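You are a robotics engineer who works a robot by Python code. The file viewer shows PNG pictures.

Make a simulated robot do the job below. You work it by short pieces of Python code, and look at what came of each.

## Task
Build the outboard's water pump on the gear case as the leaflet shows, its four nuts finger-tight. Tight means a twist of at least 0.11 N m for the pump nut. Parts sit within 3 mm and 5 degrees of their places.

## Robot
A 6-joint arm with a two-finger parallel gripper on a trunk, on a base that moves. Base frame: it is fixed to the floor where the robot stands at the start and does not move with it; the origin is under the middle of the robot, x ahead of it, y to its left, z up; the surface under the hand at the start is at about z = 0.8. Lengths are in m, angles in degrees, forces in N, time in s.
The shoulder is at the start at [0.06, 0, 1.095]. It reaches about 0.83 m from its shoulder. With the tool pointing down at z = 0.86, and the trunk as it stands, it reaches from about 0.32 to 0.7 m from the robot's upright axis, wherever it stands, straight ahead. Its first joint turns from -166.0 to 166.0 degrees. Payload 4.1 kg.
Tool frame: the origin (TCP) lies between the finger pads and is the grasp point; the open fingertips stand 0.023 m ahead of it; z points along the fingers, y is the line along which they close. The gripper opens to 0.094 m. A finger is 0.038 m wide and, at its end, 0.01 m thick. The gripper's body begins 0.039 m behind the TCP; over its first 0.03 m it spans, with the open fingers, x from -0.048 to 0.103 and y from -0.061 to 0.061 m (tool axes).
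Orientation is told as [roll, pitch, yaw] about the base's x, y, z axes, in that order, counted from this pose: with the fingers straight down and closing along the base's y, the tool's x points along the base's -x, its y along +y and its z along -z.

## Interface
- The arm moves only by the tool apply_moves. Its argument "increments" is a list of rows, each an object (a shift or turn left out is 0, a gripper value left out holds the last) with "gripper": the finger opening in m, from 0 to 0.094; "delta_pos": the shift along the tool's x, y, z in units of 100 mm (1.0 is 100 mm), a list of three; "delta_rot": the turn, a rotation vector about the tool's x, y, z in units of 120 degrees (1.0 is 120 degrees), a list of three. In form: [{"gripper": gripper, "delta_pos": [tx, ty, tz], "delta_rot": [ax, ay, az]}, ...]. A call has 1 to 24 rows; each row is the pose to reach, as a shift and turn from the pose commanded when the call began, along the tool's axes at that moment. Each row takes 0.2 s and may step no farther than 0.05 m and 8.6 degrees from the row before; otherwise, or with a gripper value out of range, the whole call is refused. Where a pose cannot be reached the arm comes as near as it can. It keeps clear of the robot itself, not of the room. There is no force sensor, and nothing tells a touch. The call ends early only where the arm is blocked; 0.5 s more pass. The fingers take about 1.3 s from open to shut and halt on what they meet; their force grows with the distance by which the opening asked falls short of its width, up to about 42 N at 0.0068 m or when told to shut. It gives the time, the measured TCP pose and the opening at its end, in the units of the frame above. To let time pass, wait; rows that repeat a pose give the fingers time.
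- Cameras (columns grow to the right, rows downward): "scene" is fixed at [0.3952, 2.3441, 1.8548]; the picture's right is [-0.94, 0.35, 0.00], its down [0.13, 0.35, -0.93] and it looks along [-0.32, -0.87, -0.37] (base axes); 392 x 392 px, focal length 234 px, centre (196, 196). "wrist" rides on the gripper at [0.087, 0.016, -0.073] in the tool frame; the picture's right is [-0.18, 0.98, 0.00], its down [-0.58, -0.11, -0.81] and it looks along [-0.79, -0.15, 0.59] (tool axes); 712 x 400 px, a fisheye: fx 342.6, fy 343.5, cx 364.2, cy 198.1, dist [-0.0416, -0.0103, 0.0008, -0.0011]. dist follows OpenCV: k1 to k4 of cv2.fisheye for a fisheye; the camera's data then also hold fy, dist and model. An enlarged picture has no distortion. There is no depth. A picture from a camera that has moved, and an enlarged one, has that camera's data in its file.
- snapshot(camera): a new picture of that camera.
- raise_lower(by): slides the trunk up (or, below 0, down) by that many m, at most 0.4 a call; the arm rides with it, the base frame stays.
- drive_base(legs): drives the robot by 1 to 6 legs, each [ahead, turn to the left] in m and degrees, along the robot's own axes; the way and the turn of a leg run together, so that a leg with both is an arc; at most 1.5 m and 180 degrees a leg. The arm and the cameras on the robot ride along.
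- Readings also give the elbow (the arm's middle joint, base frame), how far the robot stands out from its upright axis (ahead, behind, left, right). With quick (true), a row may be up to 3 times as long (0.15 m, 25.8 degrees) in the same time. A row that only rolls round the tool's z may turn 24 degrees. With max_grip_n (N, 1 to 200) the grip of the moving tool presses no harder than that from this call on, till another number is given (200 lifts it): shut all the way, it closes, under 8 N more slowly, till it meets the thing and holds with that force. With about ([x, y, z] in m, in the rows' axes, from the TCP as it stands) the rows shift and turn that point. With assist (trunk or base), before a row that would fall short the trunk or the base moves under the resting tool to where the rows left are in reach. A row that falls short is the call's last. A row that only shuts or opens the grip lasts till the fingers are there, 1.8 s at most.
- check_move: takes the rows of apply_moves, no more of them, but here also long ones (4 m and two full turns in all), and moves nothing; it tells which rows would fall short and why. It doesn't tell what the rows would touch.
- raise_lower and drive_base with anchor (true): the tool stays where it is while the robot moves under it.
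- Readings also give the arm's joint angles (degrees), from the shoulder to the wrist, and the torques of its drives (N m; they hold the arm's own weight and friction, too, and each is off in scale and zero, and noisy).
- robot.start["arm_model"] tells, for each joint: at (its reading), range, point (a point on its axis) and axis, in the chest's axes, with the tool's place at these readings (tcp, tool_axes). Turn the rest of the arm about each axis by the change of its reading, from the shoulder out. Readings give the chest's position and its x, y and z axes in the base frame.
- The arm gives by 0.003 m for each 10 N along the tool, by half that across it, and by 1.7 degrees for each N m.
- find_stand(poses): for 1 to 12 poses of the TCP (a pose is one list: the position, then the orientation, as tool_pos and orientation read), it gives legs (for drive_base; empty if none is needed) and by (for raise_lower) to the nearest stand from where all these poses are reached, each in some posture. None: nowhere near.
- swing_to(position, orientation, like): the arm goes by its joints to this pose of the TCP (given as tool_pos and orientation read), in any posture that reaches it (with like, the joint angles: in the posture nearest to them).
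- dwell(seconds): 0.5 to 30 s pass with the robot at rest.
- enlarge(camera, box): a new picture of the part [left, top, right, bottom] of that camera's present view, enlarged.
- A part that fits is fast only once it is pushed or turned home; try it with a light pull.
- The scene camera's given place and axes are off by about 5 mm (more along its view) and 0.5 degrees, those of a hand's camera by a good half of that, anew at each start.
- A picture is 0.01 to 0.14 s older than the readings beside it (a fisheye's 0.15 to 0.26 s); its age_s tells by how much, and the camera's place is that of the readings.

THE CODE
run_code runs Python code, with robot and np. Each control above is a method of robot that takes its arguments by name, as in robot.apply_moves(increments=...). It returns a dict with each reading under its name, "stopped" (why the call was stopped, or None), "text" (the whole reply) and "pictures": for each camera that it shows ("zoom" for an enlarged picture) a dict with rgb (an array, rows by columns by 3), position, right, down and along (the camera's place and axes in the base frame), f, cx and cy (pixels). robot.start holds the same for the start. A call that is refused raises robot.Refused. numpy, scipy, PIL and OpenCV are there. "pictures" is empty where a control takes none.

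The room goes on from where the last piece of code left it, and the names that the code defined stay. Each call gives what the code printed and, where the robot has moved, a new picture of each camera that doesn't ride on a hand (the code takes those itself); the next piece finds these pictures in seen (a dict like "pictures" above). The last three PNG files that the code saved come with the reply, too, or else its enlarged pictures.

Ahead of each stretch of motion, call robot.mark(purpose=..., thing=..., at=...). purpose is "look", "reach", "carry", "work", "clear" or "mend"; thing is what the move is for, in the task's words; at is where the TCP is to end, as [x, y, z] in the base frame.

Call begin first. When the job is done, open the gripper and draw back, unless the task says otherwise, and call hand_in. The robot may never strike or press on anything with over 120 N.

Request:
begin()

```text
The code runs in /workdir/runs/start0.
time: 0.0
tool_pos: [0.2446, -0.3541, 1.1592]
orientation: [0.1, 0.0, 0.0]
gripper_width: 0.0937
joint angles: [62.6, 5.7, 0.0, 101.8, 0.0, 72.5, -62.6]
joint torques: [-0.23, -12.0, 0.08, -6.46, 0.03, 0.1, 0.05]
elbow: [0.09, -0.0609, 1.4021]
trunk travel left (down, up): [-0.525, 0.065]
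robot x, y, heading: [0.0008, -0.0023, 0.2]
stands out: [0.294, 0.255, 0.27, 0.415]
chest position: [-0.0007, 0.0007, 1.0952]
chest axes: [[1.0, 0.0, 0.0], [0.0, 1.0, 0.0], [0.0, 0.0, 1.0]]
at 0 s; pictures: scene
```

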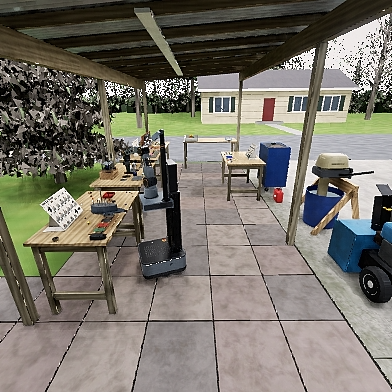

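```python
from PIL import Image
import json
print({k:v for k,v in robot.start.items() if k not in('pictures','text')})
def save(p,name):
    Image.fromarray(np.asarray(p['rgb']).astype('uint8')).save(name)
r=robot.enlarge(camera='scene',box=[20,160,160,300]); save(r['pictures']['zoom'],'z1.png')
r=robot.enlarge(camera='scene',box=[35,180,115,250]); save(r['pictures']['zoom'],'z2.png')
r=robot.snapshot(camera='wrist'); p=r['pictures']['wrist']; save(p,'w.png')
print({k:v for k,v in p.items() if k!='rgb'})
```

```text
{'stopped': None, 'time': 0.0, 'tool_pos': [0.2446, -0.3541, 1.1592], 'orientation': [0.1, 0.0, 0.0], 'gripper_width': 0.0937, 'joint angles': [62.6, 5.7, 0.0, 101.8, 0.0, 72.5, -62.6], 'joint torques': [-0.23, -12.0, 0.08, -6.46, 0.03, 0.1, 0.05], 'elbow': [0.09, -0.0609, 1.4021], 'trunk travel left (down, up)': [-0.525, 0.065], 'robot x, y, heading': [0.0008, -0.0023, 0.2], 'stands out': [0.294, 0.255, 0.27, 0.415], 'chest position': [-0.0007, 0.0007, 1.0952], 'chest axes': [[1.0, 0.0, 0.0], [0.0, 1.0, 0.0], [0.0, 0.0, 1.0]], 'arm_model': {'at': [62.55, 5.67, 0.0, 101.82, -0.02, 72.52, -62.56], 'range': [[-164.0, 164.0], [-84.0, 118.0], [0.0, 0.0], [2.0, 147.0], [-164.0, 164.0], [-115.0, 115.0], [-172.0, 172.0]], 'point': [[0.06, 0.0, -0.1608], [0.06, 0.0, 0.0001], [0.0643, -0.0082, 0.0933], [0.0909, -0.0594, 0.3071], [0.1433, -0.1603, 0.3093], [0.244, -0.3541, 0.2404], [0.244, -0.3541, 0.1704]], 'axis': [[0.0, 0.0, -1.0], [0.8874, 0.4609, 0.0], [0.0, 0.0, 0.0], [0.8874, 0.4609, 0.0], [0.4396, -0.8464, -0.3005], [0.8874, 0.461, -0.0003], [-0.0004, 0.0, -1.0]], 'slides': [False, False, False, False, False, False, False], 'tcp': [0.2439, -0.3541, 0.0634], 'tool_axes': [[-1.0, -0.0002, 0.0004], [-0.0002, 1.0, 0.0], [-0.0004, 0.0, -1.0]]}}
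{'position': array([ 0.1569, -0.3368,  1.2321]), 'right': array([ 0.1826,  0.9833, -0.0015]), 'down': array([ 0.5817, -0.1068,  0.8064]), 'along': array([ 0.7927, -0.148 , -0.5914]), 'f': 342.6, 'cx': 364.2, 'cy': 198.1, 'fy': 343.5, 'dist': array([-0.0416, -0.0103,  0.0008, -0.0011]), 'model': 'fisheye', 'age_s': 0.158}
at 0 s; pictures: z1.png, z2.png, w.png
```

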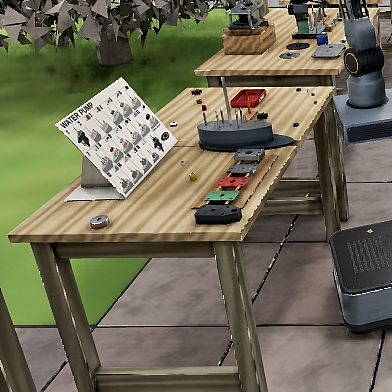

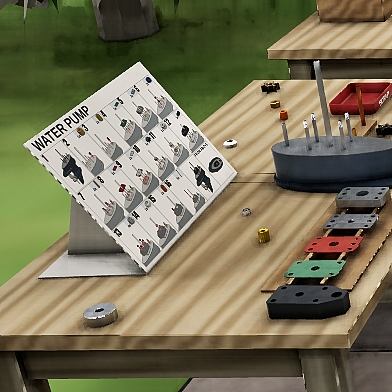

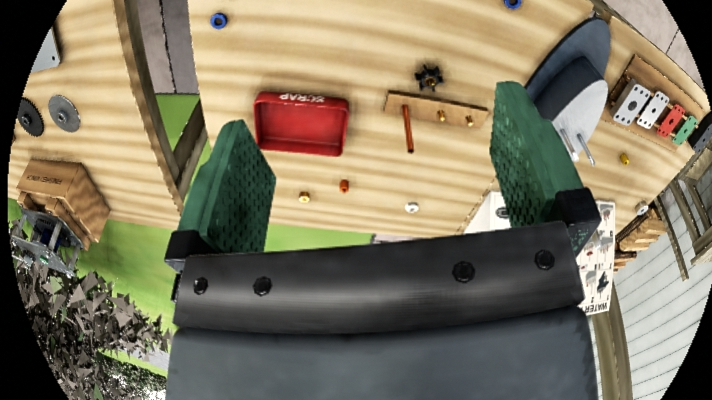

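```python
r=robot.enlarge(camera='scene',box=[38,184,88,234]); p=r['pictures']['zoom']; print(p['rgb'].shape, {k:v for k,v in p.items() if k!='rgb'})
Image.fromarray(p['rgb']).resize((1176,1176),Image.LANCZOS).save('z1.png')
r=robot.enlarge(camera='scene',box=[75,180,140,245]); p=r['pictures']['zoom']
Image.fromarray(p['rgb']).resize((1176,1176),Image.LANCZOS).save('z2.png')
r=robot.enlarge(camera='wrist',box=[360,0,712,260]); p=r['pictures']['zoom']; print(p['rgb'].shape, {k:v for k,v in p.items() if k!='rgb'})
save(p,'z3.png')
```

```text
(392, 392, 3) {'position': array([0.3952, 2.3441, 1.8548]), 'right': array([-0.9371,  0.3491,  0.    ]), 'down': array([ 0.1297,  0.3481, -0.9284]), 'along': array([-0.3241, -0.87  , -0.3715]), 'f': 1832.9, 'cx': 1238.7, 'cy': 94.1, 'age_s': 0.034}
(712, 712, 3) {'position': array([ 0.1569, -0.3368,  1.2321]), 'right': array([ 0.1826,  0.9833, -0.0015]), 'down': array([ 0.5817, -0.1068,  0.8064]), 'along': array([ 0.7927, -0.148 , -0.5914]), 'f': 285.6, 'cx': 99.3, 'cy': 612.5, 'age_s': 0.158}
at 0 s; pictures: z1.png, z2.png, z3.png
```

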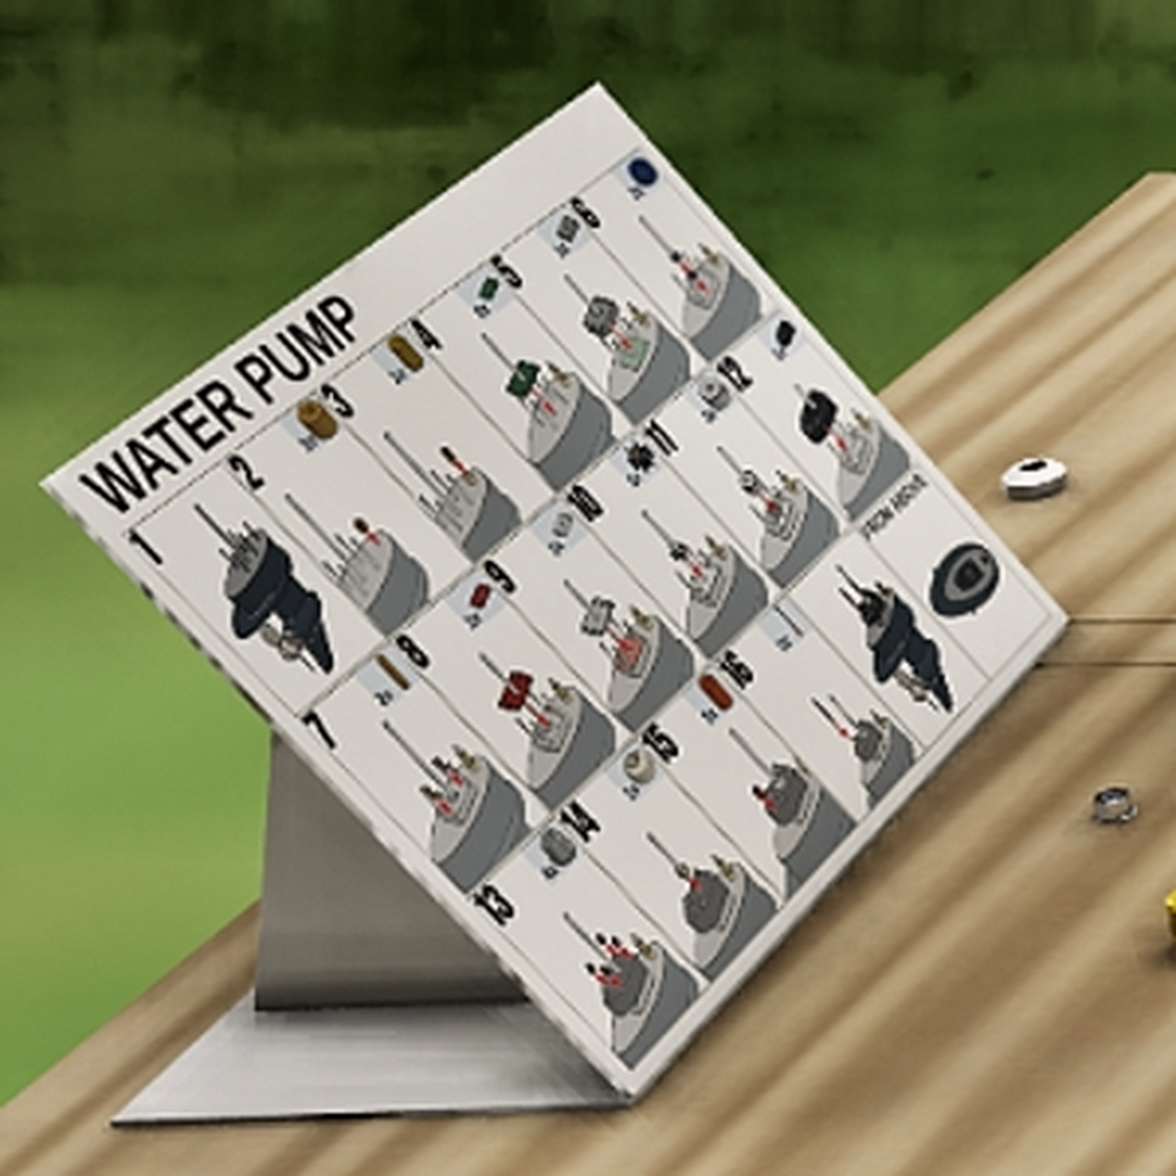

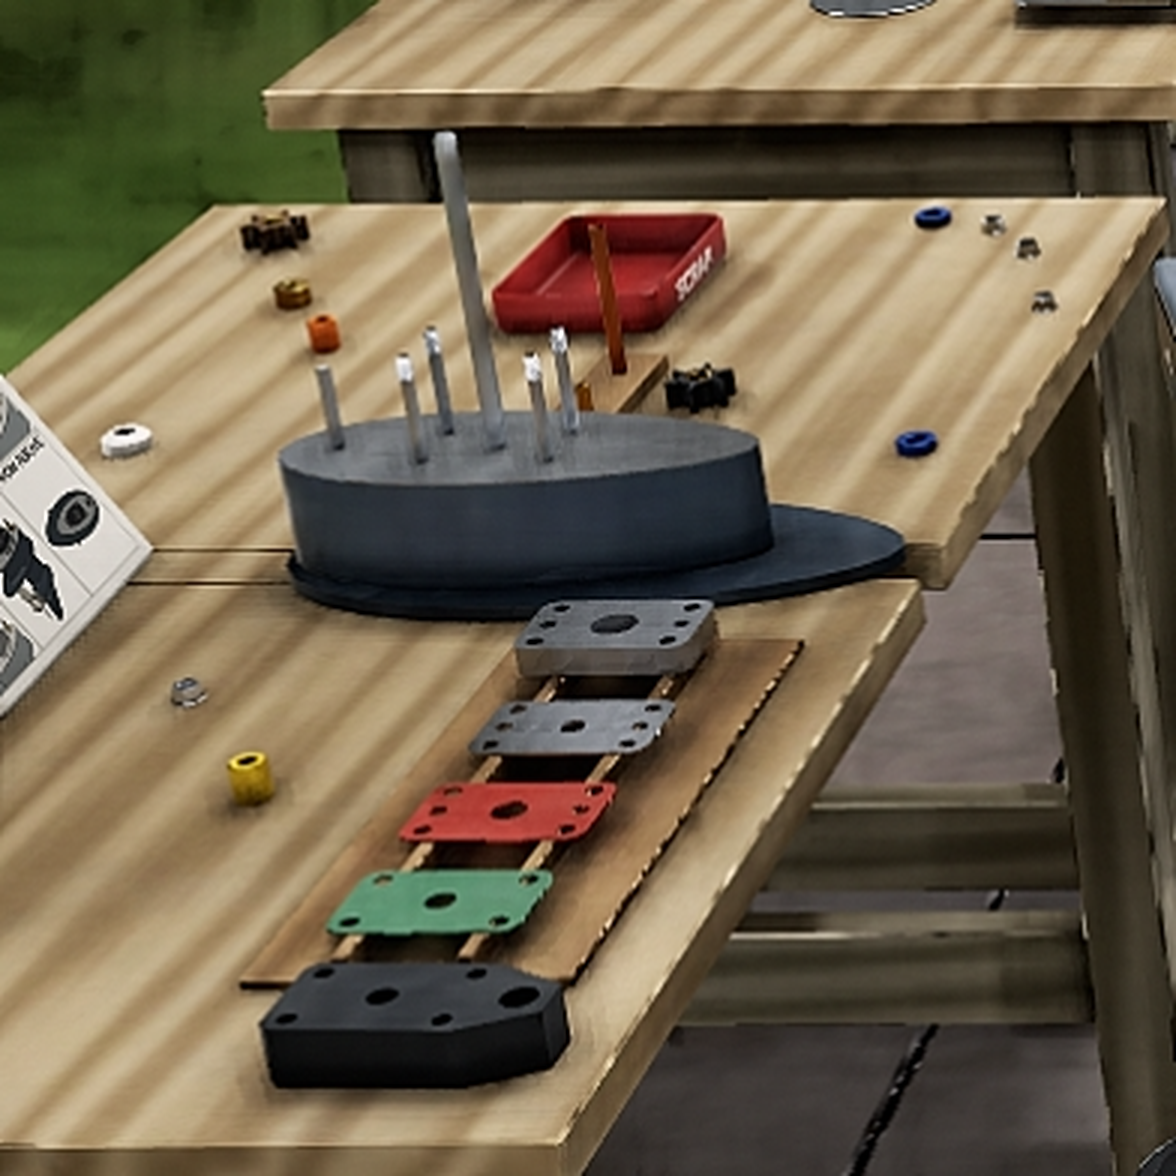

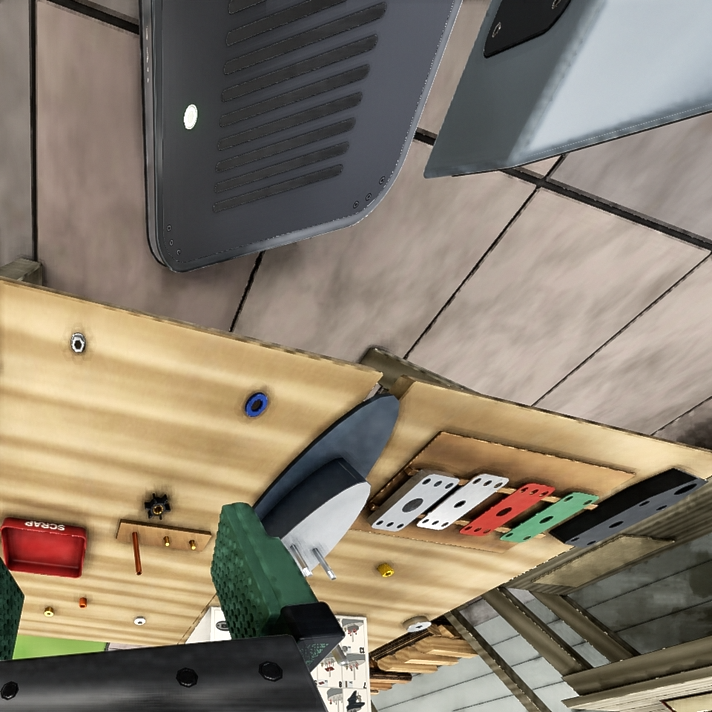

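```python
import cv2
from scipy.spatial.transform import Rotation as Rot
np.set_printoptions(precision=4,suppress=True)
def ray(p,u,v):
    if p.get('model')=='fisheye':
        K=np.array([[p['f'],0,p['cx']],[0,p['fy'],p['cy']],[0,0,1.]])
        xd=(u-p['cx'])/p['f']; yd=(v-p['cy'])/p['fy']; rd=np.hypot(xd,yd); th=rd
        k=p['dist']
        for _ in range(20):
            th=rd/(1+k[0]*th**2+k[1]*th**4+k[2]*th**6+k[3]*th**8)
        s=np.sin(th)/max(rd,1e-9)
        d=np.array(p['right'])*xd*s+np.array(p['down'])*yd*s+np.array(p['along'])*np.cos(th)
    else:
        d=np.array(p['right'])*(u-p['cx'])/p['f']+np.array(p['down'])*(v-p['cy'])/p.get('fy',p['f'])+np.array(p['along'])
    return np.array(p['position'],float),d/np.linalg.norm(d)
def onz(p,u,v,z):
    o,d=ray(p,u,v); return o+d*(z-o[2])/d[2]
def proj(p,X):
    X=np.atleast_2d(X)-np.array(p['position'])
    x=X@np.array(p['right']); y=X@np.array(p['down']); z=X@np.array(p['along'])
    if p.get('model')=='fisheye':
        r=np.hypot(x,y); th=np.arctan2(r,z); k=p['dist']
        td=th*(1+k[0]*th**2+k[1]*th**4+k[2]*th**6+k[3]*th**8)
        return np.c_[p['cx']+p['f']*td*x/r,p['cy']+p['fy']*td*y/r].squeeze()
    return np.c_[p['cx']+p['f']*x/z,p['cy']+p['f']*y/z].squeeze()
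def tri(obs):
    A=np.zeros((3,3));b=np.zeros(3);rs=[]
    for p,u,v in obs:
        o,d=ray(p,u,v);M=np.eye(3)-np.outer(d,d);A+=M;b+=M@o;rs.append((o,M))
    X=np.linalg.solve(A,b)
    return X,[round(float(np.linalg.norm(M@(X-o)))*1000,2) for o,M in rs]
def zoom(cam,box,name=None,scale=None):
    p=robot.enlarge(camera=cam,box=[float(b) for b in box])['pictures']['zoom']
    if name:
        im=Image.fromarray(p['rgb'])
        if scale: im=im.resize((int(im.width*scale),int(im.height*scale)),Image.LANCZOS)
        im.save(name)
    return p
S2=zoom('scene',[75,180,140,245])
pts={'shaft_top':(445,135),'shaft_base':(493,443),'rod_base':(337,445),'nutA':(188,692),'yellow':(250,790),'white':(126,445),'orange':(323,343),'brass':(292,300),'impOld':(274,238),'imp':(700,395),'blue1':(916,445),'blue2':(932,218),'nutB':(993,226),'nutC':(1028,250),'nutD':(1044,303),'housing':(400,1060),'base':(615,650),'plate':(572,726),'red':(510,810),'green':(440,900),'tblFL':(565,1145),'tblFR':(1160,202),'tblBR':(215,207),'tube':(617,372)}
for k,(u,v) in pts.items(): print(k,onz(S2,u/3,v/3,0.8))
S1=zoom('scene',[38,184,88,234])
for k,(u,v) in {'leafBL':(632,1103),'leafBR':(1070,625)}.items(): print(k,onz(S1,u/3,v/3,0.8))
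S3=zoom('scene',[30,200,95,265],'z1.png',3)
W0=robot.snapshot(camera='wrist')['pictures']['wrist']
a=zoom('wrist',[380,50,500,170],'z2.png')
b=zoom('wrist',[190,0,430,240],'z3.png')
```

```text
shaft_top [ 0.575  -0.8637  0.8   ]
shaft_base [ 0.5419 -0.2522  0.8   ]
rod_base [ 0.6318 -0.2825  0.8   ]
nutA [0.697  0.0456 0.8   ]
yellow [0.66   0.1772 0.8   ]
white [ 0.7533 -0.3277  0.8   ]
orange [ 0.6455 -0.4622  0.8   ]
brass [ 0.6675 -0.5502  0.8   ]
impOld [ 0.6839 -0.6789  0.8   ]
imp [ 0.4193 -0.2864  0.8   ]
blue1 [ 0.2982 -0.1582  0.8   ]
blue2 [ 0.2535 -0.56    0.8   ]
nutB [ 0.2151 -0.529   0.8   ]
nutC [ 0.1973 -0.4731  0.8   ]
nutD [ 0.198  -0.3696  0.8   ]
housing [0.5823 0.4822 0.8   ]
base [0.4787 0.073  0.8   ]
plate [0.5025 0.1602 0.8   ]
red [0.5338 0.247  0.8   ]
green [0.5665 0.3323 0.8   ]
tblFL [0.512  0.5832 0.8   ]
tblFR [ 0.0994 -0.5366  0.8   ]
tblBR [ 0.7256 -0.7592  0.8   ]
tube [ 0.4675 -0.3442  0.8   ]
leafBL [0.8519 0.2475 0.8   ]
leafBR [ 0.7267 -0.1526  0.8   ]
at 0 s; pictures: z1.png, z2.png, z3.png
```

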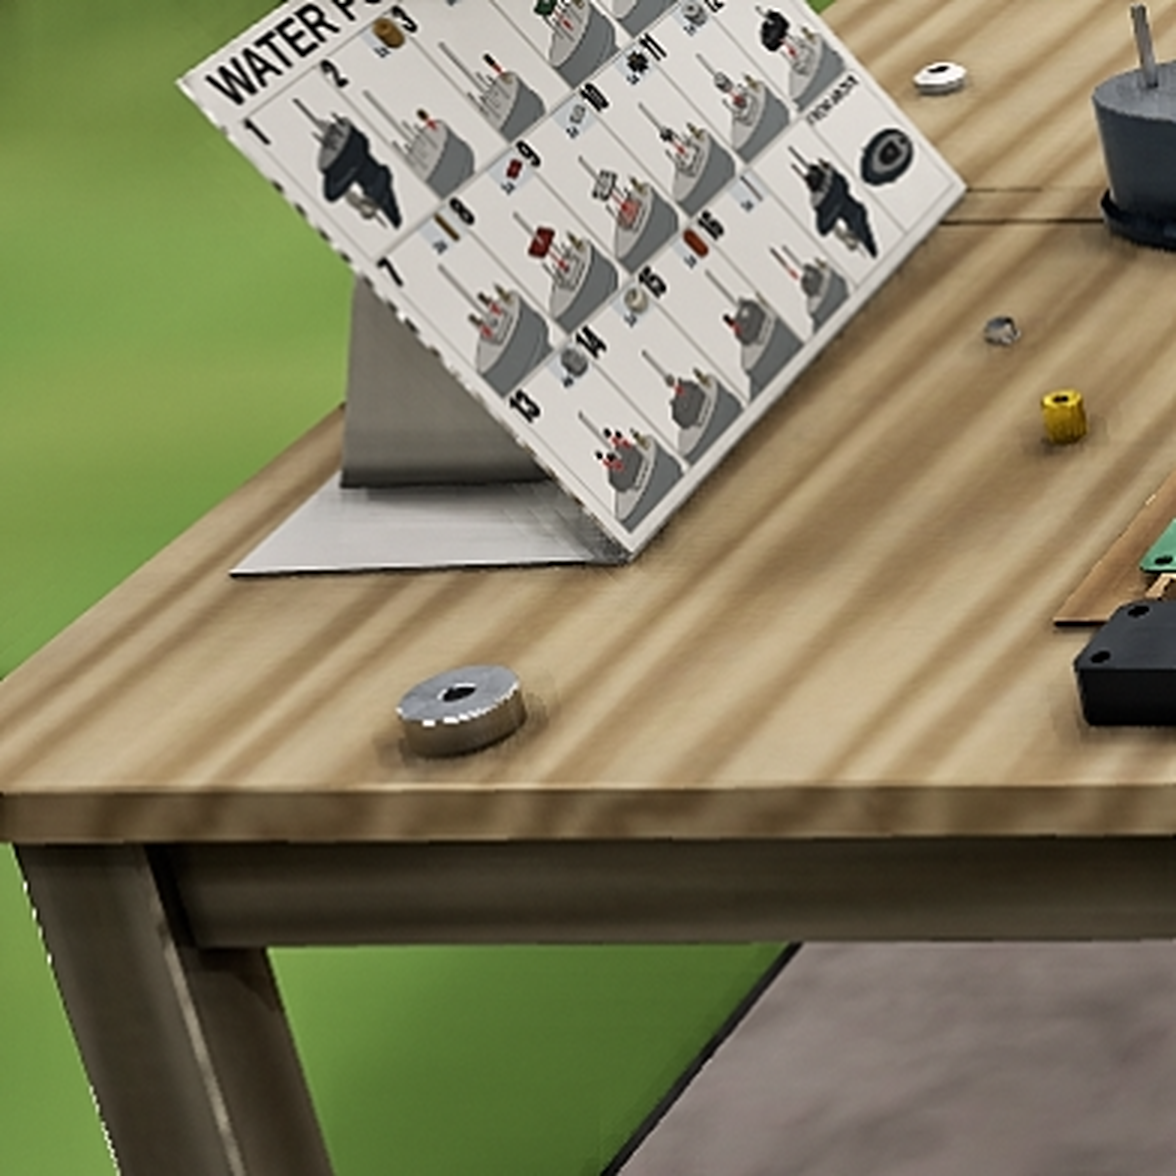

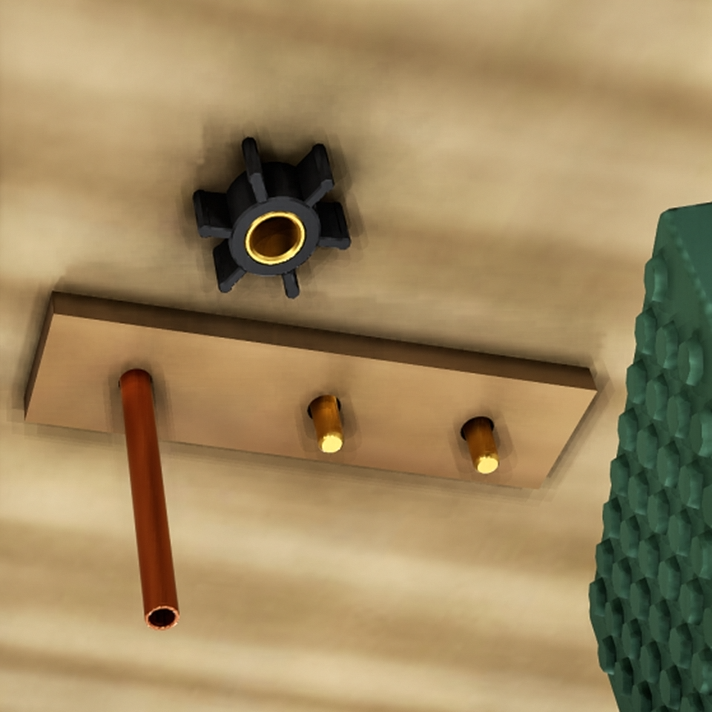

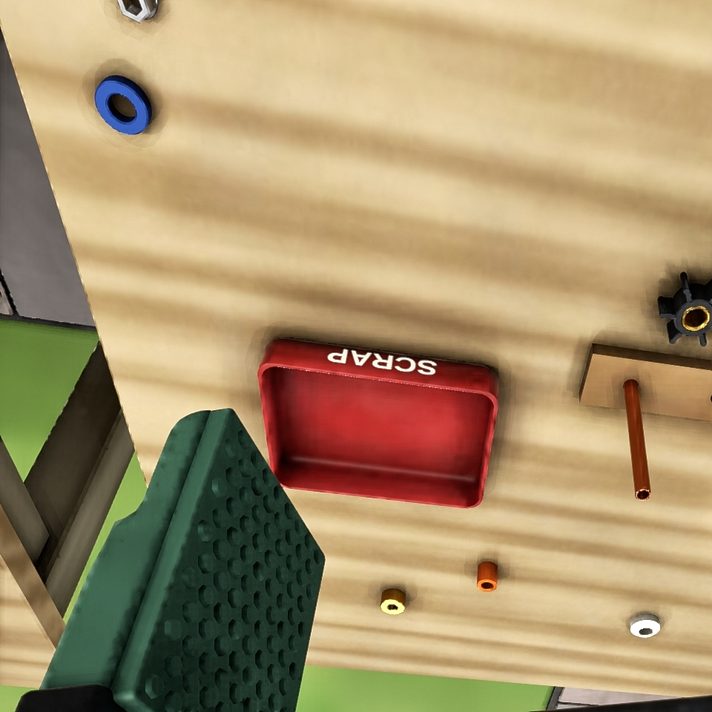

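```python
print(proj(robot.start['pictures']['scene'],robot.start['tool_pos']))
G=zoom('scene',[122,135,172,185],'z1.png',3)
B=zoom('scene',[90,190,200,300],'z2.png',3)
c=zoom('wrist',[480,40,660,220],'z3.png')
```

```text
[125.471  168.4353]
at 0 s; pictures: z1.png, z2.png, z3.png
```

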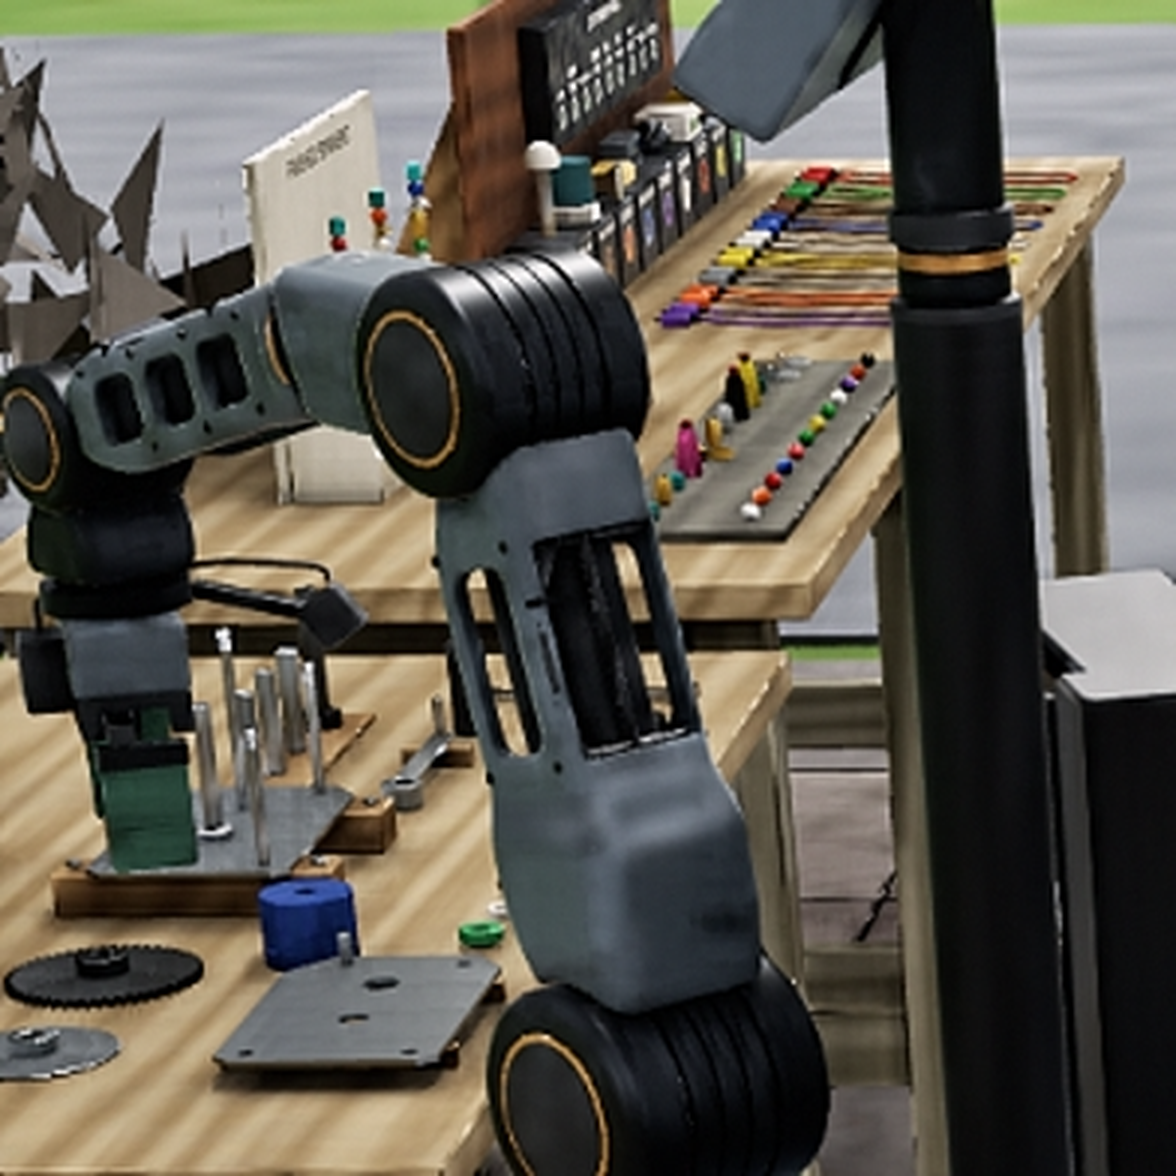

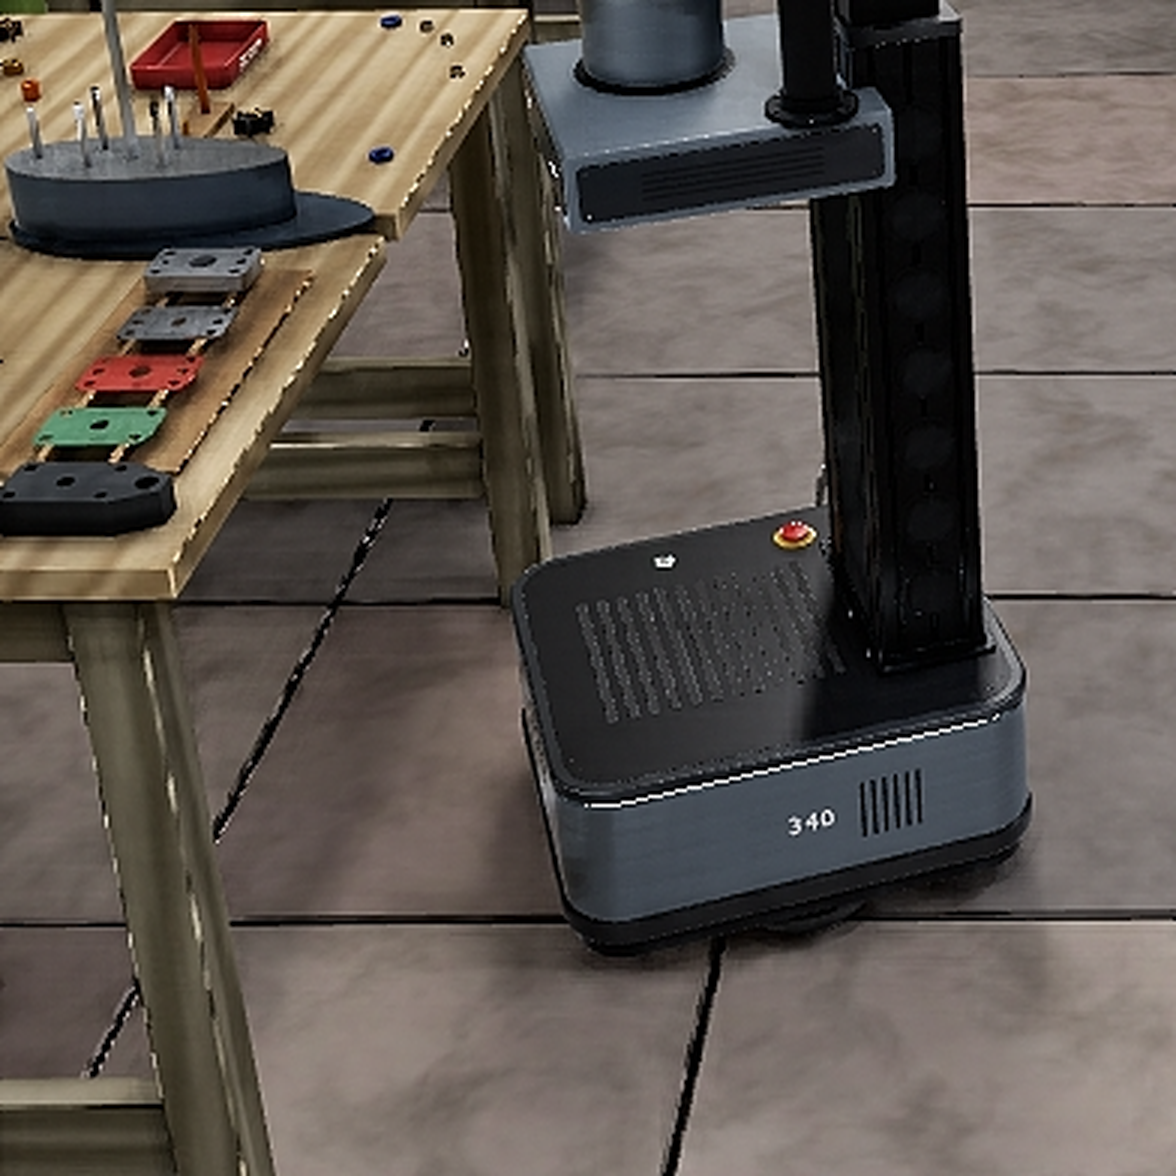

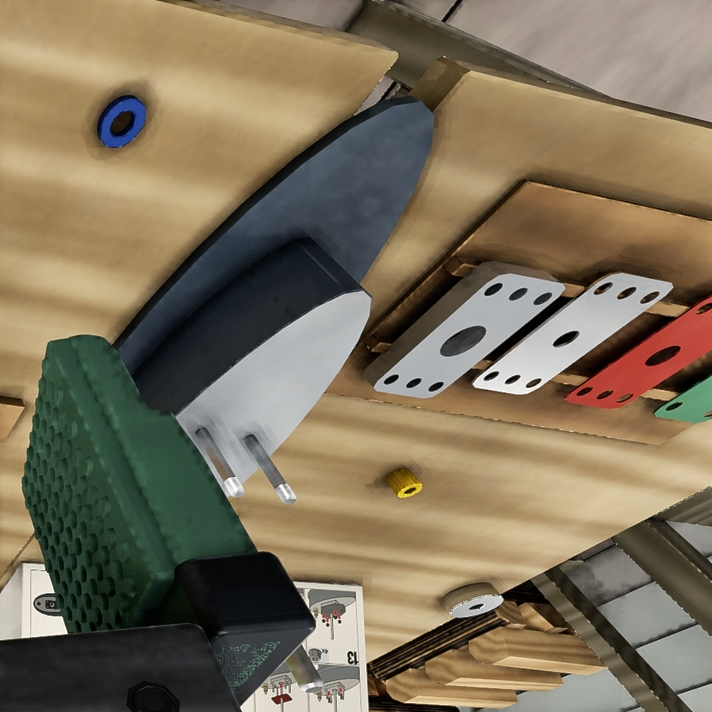

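```python
from PIL import ImageDraw
R0=np.diag([-1.,1,-1])
def Rof(o): return Rot.from_euler('xyz',o,degrees=True).as_matrix()@R0
def oriof(R): return Rot.from_matrix(R@R0.T).as_euler('xyz',degrees=True)
G=zoom('scene',[113,146,143,176])
sc=3
im=Image.fromarray(G['rgb']).resize((392*sc,392*sc),Image.LANCZOS); d=ImageDraw.Draw(im)
P0=np.array(robot.start['tool_pos']); Rt=Rof(robot.start['orientation'])
for x in np.arange(-0.06,0.121,0.02):
    for z in np.arange(-0.18,0.041,0.02):
        q=(proj(G,P0+Rt@[x,0,z])+0.5)*sc
        col='red' if abs(x)<1e-6 or abs(z)<1e-6 else 'yellow'
        d.ellipse([q[0]-2,q[1]-2,q[0]+2,q[1]+2],fill=col)
im.save('z1.png')
print('shaft top',tri([(S2,445/3,135/3),(c,313,686)]))
print('stud near L',tri([(S2,531/3,356/3),(c,289,499)]))
print('stud near R',tri([(S2,558/3,330/3),(c,236,492)]))
print('stud near L base',tri([(S2,544/3,459/3),(c,250,440)]))
print('yellow top',tri([(S2,250/3,762/3),(c,410,490)]))
print('blue1 top',tri([(S2,916/3,439/3),(c,122,122)]))
print('base top',tri([(S2,615/3,624/3),(c,463,341)]))
print('plate top',tri([(S2,572/3,726/3),(c,567,337)]))
print('red top',tri([(S2,510/3,810/3),(c,662,355)]))
print('cup top',tri([(S3,458/3,692/3),(c,476,605)]))
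print('imp top',tri([(S2,700/3,377/3),(a,275,237)]))
print('tube top',tri([(S2,597/3,228/3),(a,162,617)]))
print('brass top',tri([(S2,292/3,285/3),(b,393,607)]))
print('orange top',tri([(S2,322/3,320/3),(b,488,584)]))
print('white top',tri([(S2,126/3,432/3),(b,646,630)]))
print('blue2 top',tri([(S2,932/3,213/3),(b,122,107)]))
```

```text
shaft top (array([ 0.5356, -0.0893,  1.0619]), [8.03, 8.03])
stud near L (array([ 0.5112, -0.0562,  0.9375]), [10.78, 10.78])
stud near R (array([ 0.4969, -0.0936,  0.9373]), [11.38, 11.38])
stud near L base (array([ 0.5141, -0.053 ,  0.8754]), [11.81, 11.81])
yellow top (array([0.6672, 0.1636, 0.8181]), [11.6, 11.6])
blue1 top (array([ 0.3113, -0.1662,  0.8061]), [14.64, 14.64])
base top (array([0.4865, 0.0921, 0.832 ]), [12.63, 12.63])
plate top (array([0.511 , 0.1811, 0.8169]), [11.46, 11.46])
red top (array([0.5422, 0.2643, 0.8158]), [11.57, 11.57])
cup top (array([0.9116, 0.367 , 0.8141]), [8.55, 8.55])
imp top (array([ 0.4298, -0.2914,  0.8194]), [14.73, 14.73])
tube top (array([ 0.4746, -0.3323,  0.9127]), [12.6, 12.6])
brass top (array([ 0.6724, -0.5539,  0.8203]), [12.24, 12.24])
orange top (array([ 0.6503, -0.4648,  0.8252]), [11.62, 11.62])
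white top (array([ 0.7595, -0.3422,  0.813 ]), [11.24, 11.24])
blue2 top (array([ 0.2682, -0.5571,  0.8119]), [16.3, 16.3])
at 0 s; pictures: z1.png
```

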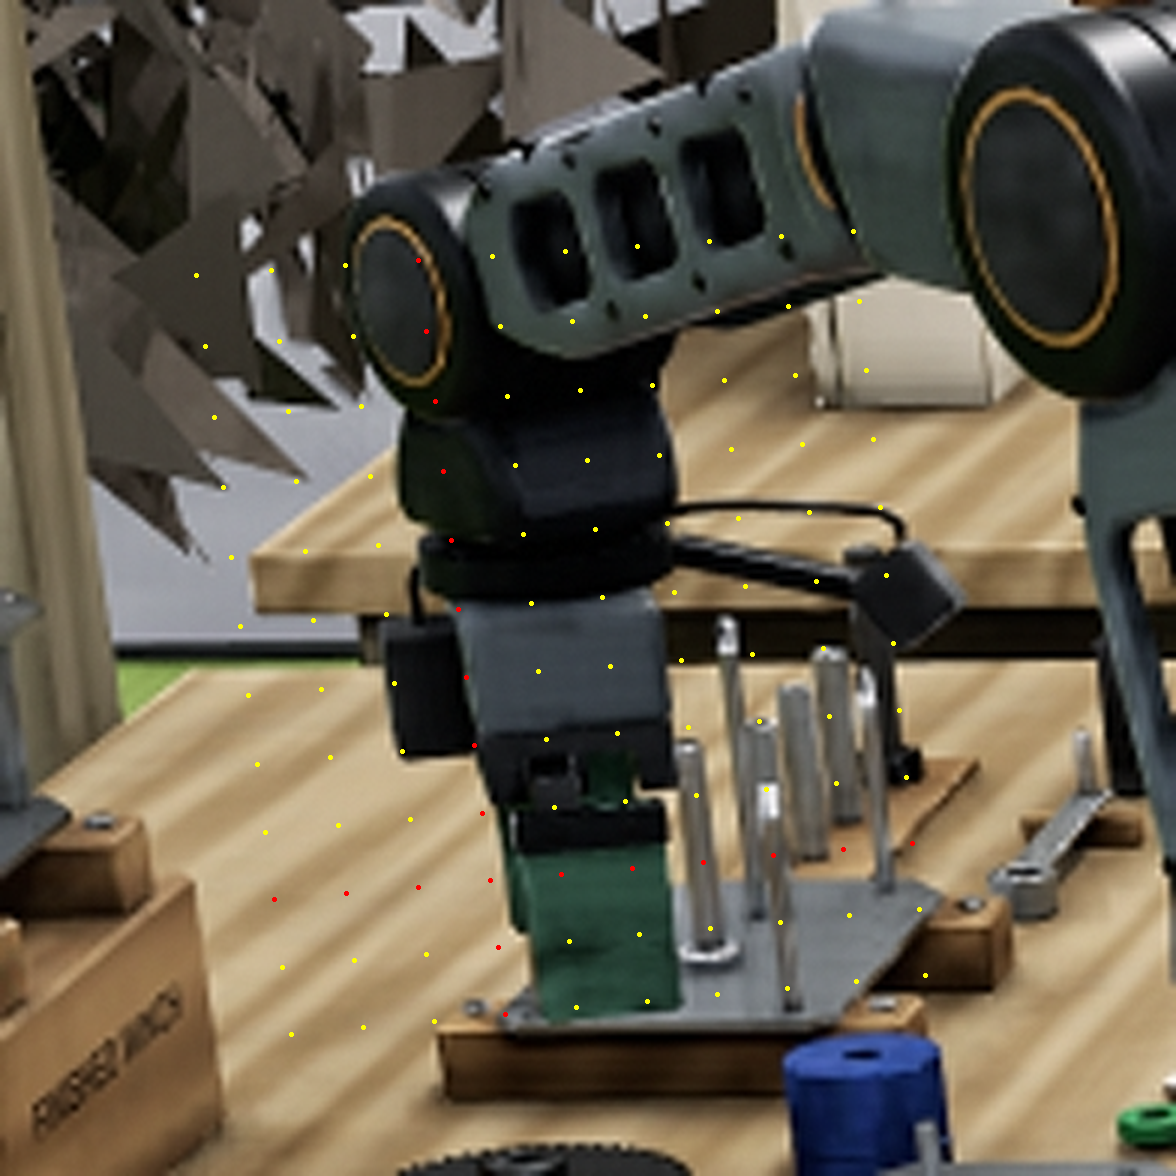

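```python
from scipy.optimize import least_squares
def fixscene(p,e):
    q=dict(p); Rr=Rot.from_rotvec(e[:3]).as_matrix()
    for k in('right','down','along'): q[k]=Rr@np.array(p[k])
    q['position']=np.array(p['position'])+e[3:6]; return q
def s3(u,v): return (u+.5)/3-.5,(v+.5)/3-.5
pairs=[((S2,445,135),(c,313,686)),((S2,531,356),(c,289,499)),((S2,558,330),(c,236,492)),((S2,544,459),(c,250,440)),((S2,250,762),(c,410,490)),((S2,916,439),(c,122,122)),((S2,615,624),(c,463,341)),((S2,572,726),(c,567,337)),((S2,510,810),(c,662,355)),((S3,458,692),(c,476,605)),((S2,700,377),(a,275,237)),((S2,597,228),(a,162,617)),((S2,292,285),(b,393,607)),((S2,322,320),(b,488,584)),((S2,126,432),(b,646,630)),((S2,932,213),(b,122,107))]
names=['shaft','studNL','studNR','studNLb','yellow','blue1','base','plate','red','cup','imp','tube','brass','orange','white','blue2']
def res(e):
    out=list(e[:3]/0.009*0.5)+list(e[3:]/0.006*0.5)
    for (p,u,v),w in pairs:
        X,er=tri([(fixscene(p,e),*s3(u,v)),w]); o1,d1=ray(fixscene(p,e),*s3(u,v));o2,d2=ray(*w); n=np.cross(d1,d2);n/=np.linalg.norm(n)
        out.append((o1-o2)@n/0.003)
    for X,(u,v) in (((-0.019,0.057,0.023),(540,1020)),((0.019,0.057,0.023),(682,1008))):
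        out+=list((proj(fixscene(G,e),P0+Rt@X)-s3(u,v))/2)
    return np.array(out)
sol=least_squares(res,np.zeros(6),x_scale=0.01); eS=sol.x; print(np.degrees(eS[:3]),eS[3:],sol.fun.round(1))
PT={}
for n,((p,u,v),w) in zip(names,pairs):
    PT[n],er=tri([(fixscene(p,eS),*s3(u,v)),w]); print(n,PT[n],er)
FL=onz(fixscene(S2,eS),*s3(565,1145),0.8);FR=onz(fixscene(S2,eS),*s3(1160,202),0.8)
Vv=(FL-FR)/np.linalg.norm(FL-FR); Uu=np.array([Vv[1],-Vv[0],0]); print(FL,FR,np.degrees(np.arctan2(Uu[1],Uu[0])))
O=PT['shaft']*[1,1,0]
def uv(X): return np.array([(X-O)@Uu,(X-O)@Vv,X[2]])
def xy(u,v,z): return O+u*Uu+v*Vv+[0,0,z]
for n in PT: print(n,uv(PT[n]))
print('FL',uv(FL),'FR',uv(FR),'robot',uv(np.zeros(3)))
Bf=fixscene(B,eS)
print('right leg foot',uv(onz(Bf,*s3(505,603),0)),'next table foot',uv(onz(Bf,*s3(582,522),0)))
for k,(u,v) in {'platBL':(565,232),'platTL':(563,172),'platTR':(525,47),'baseTopL':(565,795),'baseTopR':(515,580)}.items():
    o,d=ray(Bf,*s3(u,v)); print(k,[ (o+d*(y-o[1])/d[1]).round(3).tolist() for y in (0.25,0.12,-0.12,-0.25)])
B2=zoom('scene',[10,225,140,355],'z1.png',3)
```

```text
[-0.2258 -0.4411  0.5043] [-0.0028 -0.0004 -0.0059] [-0.2 -0.4  0.5 -0.2 -0.  -0.5  0.6  0.3 -0.   0.  -0.4 -0.3 -0.4  0.2
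 -0.2  0.6 -0.7 -0.3 -0.2  0.3  0.1 -0.3  0.7  0.1 -0.1 -0.1]
shaft [ 0.5557 -0.0815  1.0626] [0.86, 0.86]
studNL [ 0.5289 -0.0513  0.9372] [0.39, 0.39]
studNR [ 0.5148 -0.0894  0.9367] [0.03, 0.03]
studNLb [ 0.5312 -0.0494  0.8749] [0.06, 0.06]
yellow [0.6834 0.169  0.8188] [0.63, 0.63]
blue1 [ 0.326  -0.1671  0.8067] [0.51, 0.51]
base [0.5015 0.0958 0.8324] [0.56, 0.56]
plate [0.5254 0.1851 0.8177] [0.3, 0.3]
red [0.5562 0.269  0.8169] [0.25, 0.25]
cup [0.9274 0.3739 0.8158] [0.96, 0.96]
imp [ 0.4476 -0.2933  0.8172] [1.07, 1.07]
tube [ 0.4952 -0.3351  0.9094] [0.49, 0.49]
brass [ 0.6986 -0.5653  0.8146] [0.28, 0.28]
orange [ 0.6747 -0.4723  0.8206] [0.39, 0.39]
white [ 0.7834 -0.3452  0.8103] [0.19, 0.19]
blue2 [ 0.2851 -0.5643  0.8098] [0.48, 0.48]
[0.5335 0.5754 0.8   ] [ 0.1297 -0.555   0.8   ] -19.659735178650795
shaft [0.     0.     1.0626]
studNL [-0.0354  0.0194  0.9372]
studNR [-0.0359 -0.0212  0.9367]
studNLb [-0.0339  0.022   0.8749]
yellow [0.036  0.2788 0.8188]
blue1 [-0.1875 -0.1579  0.8067]
base [-0.1107  0.1487  0.8324]
plate [-0.1182  0.2409  0.8177]
red [-0.1174  0.3302  0.8169]
cup [0.1968 0.5538 0.8158]
imp [-0.0305 -0.2358  0.8172]
tube [ 0.0283 -0.2592  0.9094]
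brass [ 0.2973 -0.4075  0.8146]
orange [ 0.2435 -0.328   0.8206]
white [ 0.3031 -0.1717  0.8103]
blue2 [-0.0924 -0.5457  0.8098]
FL [-0.2419  0.6111  0.8   ] FR [-0.2419 -0.5893  0.8   ] robot [-0.5507 -0.1102  0.    ]
right leg foot [-0.1477 -0.5379  0.    ] next table foot [-0.209 -0.732  0.   ]
platBL [[0.188, 0.25, 0.878], [0.176, 0.12, 0.818], [0.152, -0.12, 0.707], [0.139, -0.25, 0.647]]
platTL [[0.185, 0.25, 0.937], [0.172, 0.12, 0.88], [0.148, -0.12, 0.776], [0.135, -0.25, 0.719]]
platTR [[0.206, 0.25, 1.06], [0.194, 0.12, 1.011], [0.173, -0.12, 0.921], [0.162, -0.25, 0.872]]
baseTopL [[0.244, 0.25, 0.275], [0.234, 0.12, 0.177], [0.217, -0.12, -0.003], [0.208, -0.25, -0.101]]
baseTopR [[0.267, 0.25, 0.529], [0.259, 0.12, 0.447], [0.245, -0.12, 0.295], [0.237, -0.25, 0.213]]
at 0 s; pictures: z1.png
```

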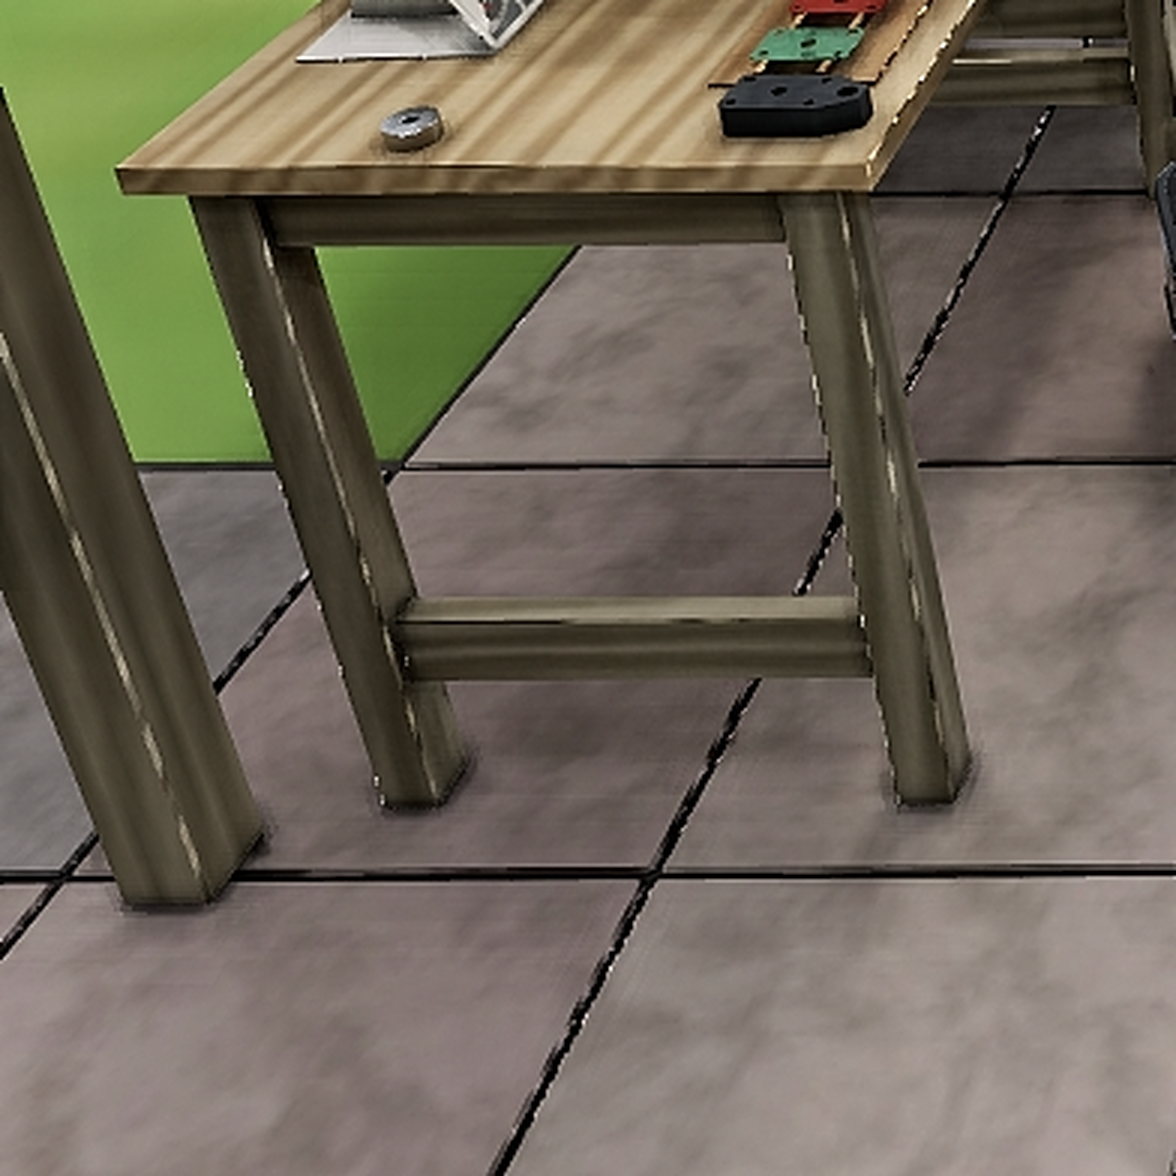

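```python
from scipy.spatial.transform import Slerp
HEAD=np.degrees(np.arctan2(Uu[1],Uu[0]))
class St: pass
st=St(); st.P=np.array(robot.start['tool_pos']); st.R=Rof([0,0,0]); st.g=0.094; st.last=robot.start
def Rtool(az,tilt):
    # az: heading of the tool's -x side, relative to the bench's inward direction; tilt: wrist leans back
    return Rot.from_euler('z',HEAD+az,degrees=True).as_matrix()@Rot.from_euler('y',-tilt,degrees=True).as_matrix()@R0
def plan(wps,v=0.04,w=7.0,blend=0.04,ease=True,P=None,R=None,g=None):
    Ps=[st.P if P is None else P];Rs=[st.R if R is None else R];Gs=[st.g if g is None else g];Vs=[]
    for wp in wps:
        Ps.append(np.array(wp[0],float) if wp[0] is not None else Ps[-1]);Rs.append(wp[1] if len(wp)>1 and wp[1] is not None else Rs[-1]);Gs.append(wp[2] if len(wp)>2 and wp[2] is not None else Gs[-1]);Vs.append(wp[3] if len(wp)>3 else v)
    T=[0]
    for i in range(len(Ps)-1):
        ang=np.degrees(Rot.from_matrix(Rs[i].T@Rs[i+1]).magnitude())
        T.append(T[-1]+max(np.linalg.norm(Ps[i+1]-Ps[i])/Vs[i],ang/w,0.3))
    T=np.array(T); sl=Slerp(T,Rot.from_matrix(Rs)); Ps=np.array(Ps)
    h=1.0 if ease else 0.0   # moving average over +-h rows rounds corners and eases the ends
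    n=int(np.ceil(T[-1]+2*h*0.75)); out=[]
    for k in range(1,n+1):
        t=-h+(T[-1]+2*h)*k/n if ease else T[-1]*k/n
        ts=np.clip(t+np.linspace(-h,h,9),0,T[-1])
        p=np.array([np.interp(ts,T,Ps[:,j]).mean() for j in range(3)]); r=sl(ts).mean().as_matrix()
        i=min(max(np.searchsorted(T,t),1),len(T)-1)
        out.append((p,r,Gs[i]))
    return out
def rowsof(path,P=None,R=None):
    P=st.P if P is None else P; R=st.R if R is None else R
    return [dict(gripper=float(g),delta_pos=(R.T@(p-P)*10).tolist(),delta_rot=(np.degrees(Rot.from_matrix(R.T@r).as_rotvec())/120).tolist()) for p,r,g in path]
def report(r):
    st.last=r; Pm=np.array(r['tool_pos']); Rm=Rof(r['orientation'])
    print('t',r['time'],'uv',uv(Pm),'err mm',(np.array([(Pm-st.P)@Uu,(Pm-st.P)@Vv,(Pm-st.P)[2]])*1000).round(1),'deg',np.degrees(Rot.from_matrix(Rm@st.R.T).as_rotvec()).round(2),'w',r['gripper_width'],'stop',r['stopped'])
    print('  q',r['joint angles'],'tq',r['joint torques'],'chest',r['chest position'])
def run(path,**kw):
    while path:
        n=len(path) if len(path)<=24 else int(np.ceil(len(path)/np.ceil(len(path)/24)))
        seg,path=path[:n],path[n:]
        r=robot.apply_moves(increments=rowsof(seg),**kw)
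        st.P,st.R,st.g=seg[-1]
        if r['stopped']:
            report(r); print(r['text']); sync(r); raise RuntimeError('stopped')
    report(r); return r
def sync(r): st.P=np.array(r['tool_pos']); st.R=Rof(r['orientation'])
def go(wps,v=0.04,w=7.0,ease=True,**kw): return run(plan(wps,v,w,ease=ease),**kw)
def check(wps):
    path=[]; R=st.R
    for wp in wps:
        R=wp[1] if len(wp)>1 and wp[1] is not None else R; path.append((np.array(wp[0]),R,st.g))
    return robot.check_move(increments=rowsof(path))['text']
def mark(purpose,thing,at): robot.mark(purpose=purpose,thing=thing,at=[float(x) for x in at])
print(Rtool(0,25)[:,2])
tgt=np.array([0.42,-0.25,1.15]); Rl=Rtool(35-HEAD,27)
print(check([(tgt,Rl)]))
mark('look','leaflet',tgt)
r=go([(tgt,Rl)])
print(r['pictures'].keys())
W1=robot.snapshot(camera='wrist')['pictures']['wrist']; save(W1,'w.png')
```

```text
[ 0.398  -0.1422 -0.9063]
every row is in reach
t 2.1 uv [-0.0719 -0.2046  1.1494] err mm [-0.8 -0.3 -0.6] deg [-0.16 -0.24  0.06] w 0.0937 stop None
  q [45.4, 10.0, 0.0, 101.5, 29.3, 66.6, -91.8] tq [0.25, -13.77, 0.13, -6.6, 0.61, 0.18, 0.01] chest [-0.0007, 0.0006, 1.0952]
dict_keys([])
at 2 s; pictures: scene, w.png
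```

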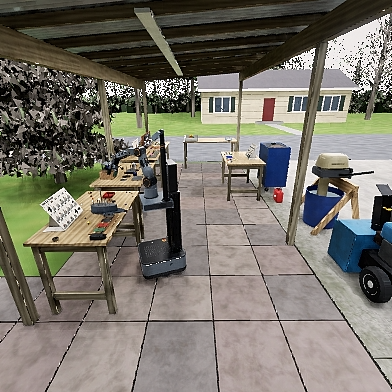

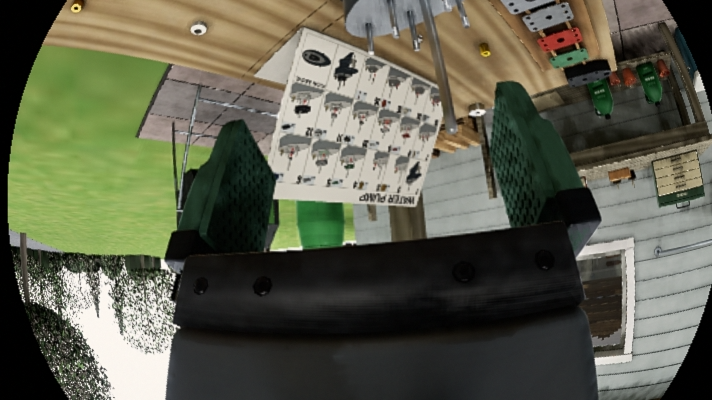

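```python
L=zoom('wrist',[260,20,460,220],'z0.png')
tiles=[]
for x0 in (262,350):
    for y0 in (15,105):
        tiles.append(zoom('wrist',[x0,y0,x0+105,y0+105]))
# leaflet corners (as read): TL,TR,BR,BL
cs=[(420,206),(271,197),(303,29),(447,90)]
dirs=[ray(W1,*q)[1] for q in cs]
def dir2px(p,d): return proj(p,np.array(p['position'])+d)
Wd,Hd=2100,1400
dst=np.float32([[50,50],[Wd-50,50],[Wd-50,Hd-50],[50,Hd-50]])
acc=np.zeros((Hd,Wd,3));wt=np.zeros((Hd,Wd))
for p in tiles:
    src=np.float32([dir2px(p,d) for d in dirs]); H=cv2.getPerspectiveTransform(src,dst)
    m=np.zeros((712,712),np.float32); m[2:-2,2:-2]=1; m=cv2.distanceTransform(m.astype('uint8'),cv2.DIST_L2,3)**3
    im=cv2.warpPerspective(p['rgb'],H,(Wd,Hd),flags=cv2.INTER_CUBIC); mm=cv2.warpPerspective(m,H,(Wd,Hd))
    acc+=im*mm[...,None]; wt+=mm
leaf=(acc/np.maximum(wt,1e-6)[...,None]).astype('uint8'); Image.fromarray(leaf).save('leaf.png')
Image.fromarray(leaf[:,:1100]).save('z1.png'); Image.fromarray(leaf[:,1000:]).save('z2.png')
```

```text
at 2 s; pictures: z0.png, z1.png, z2.png
```

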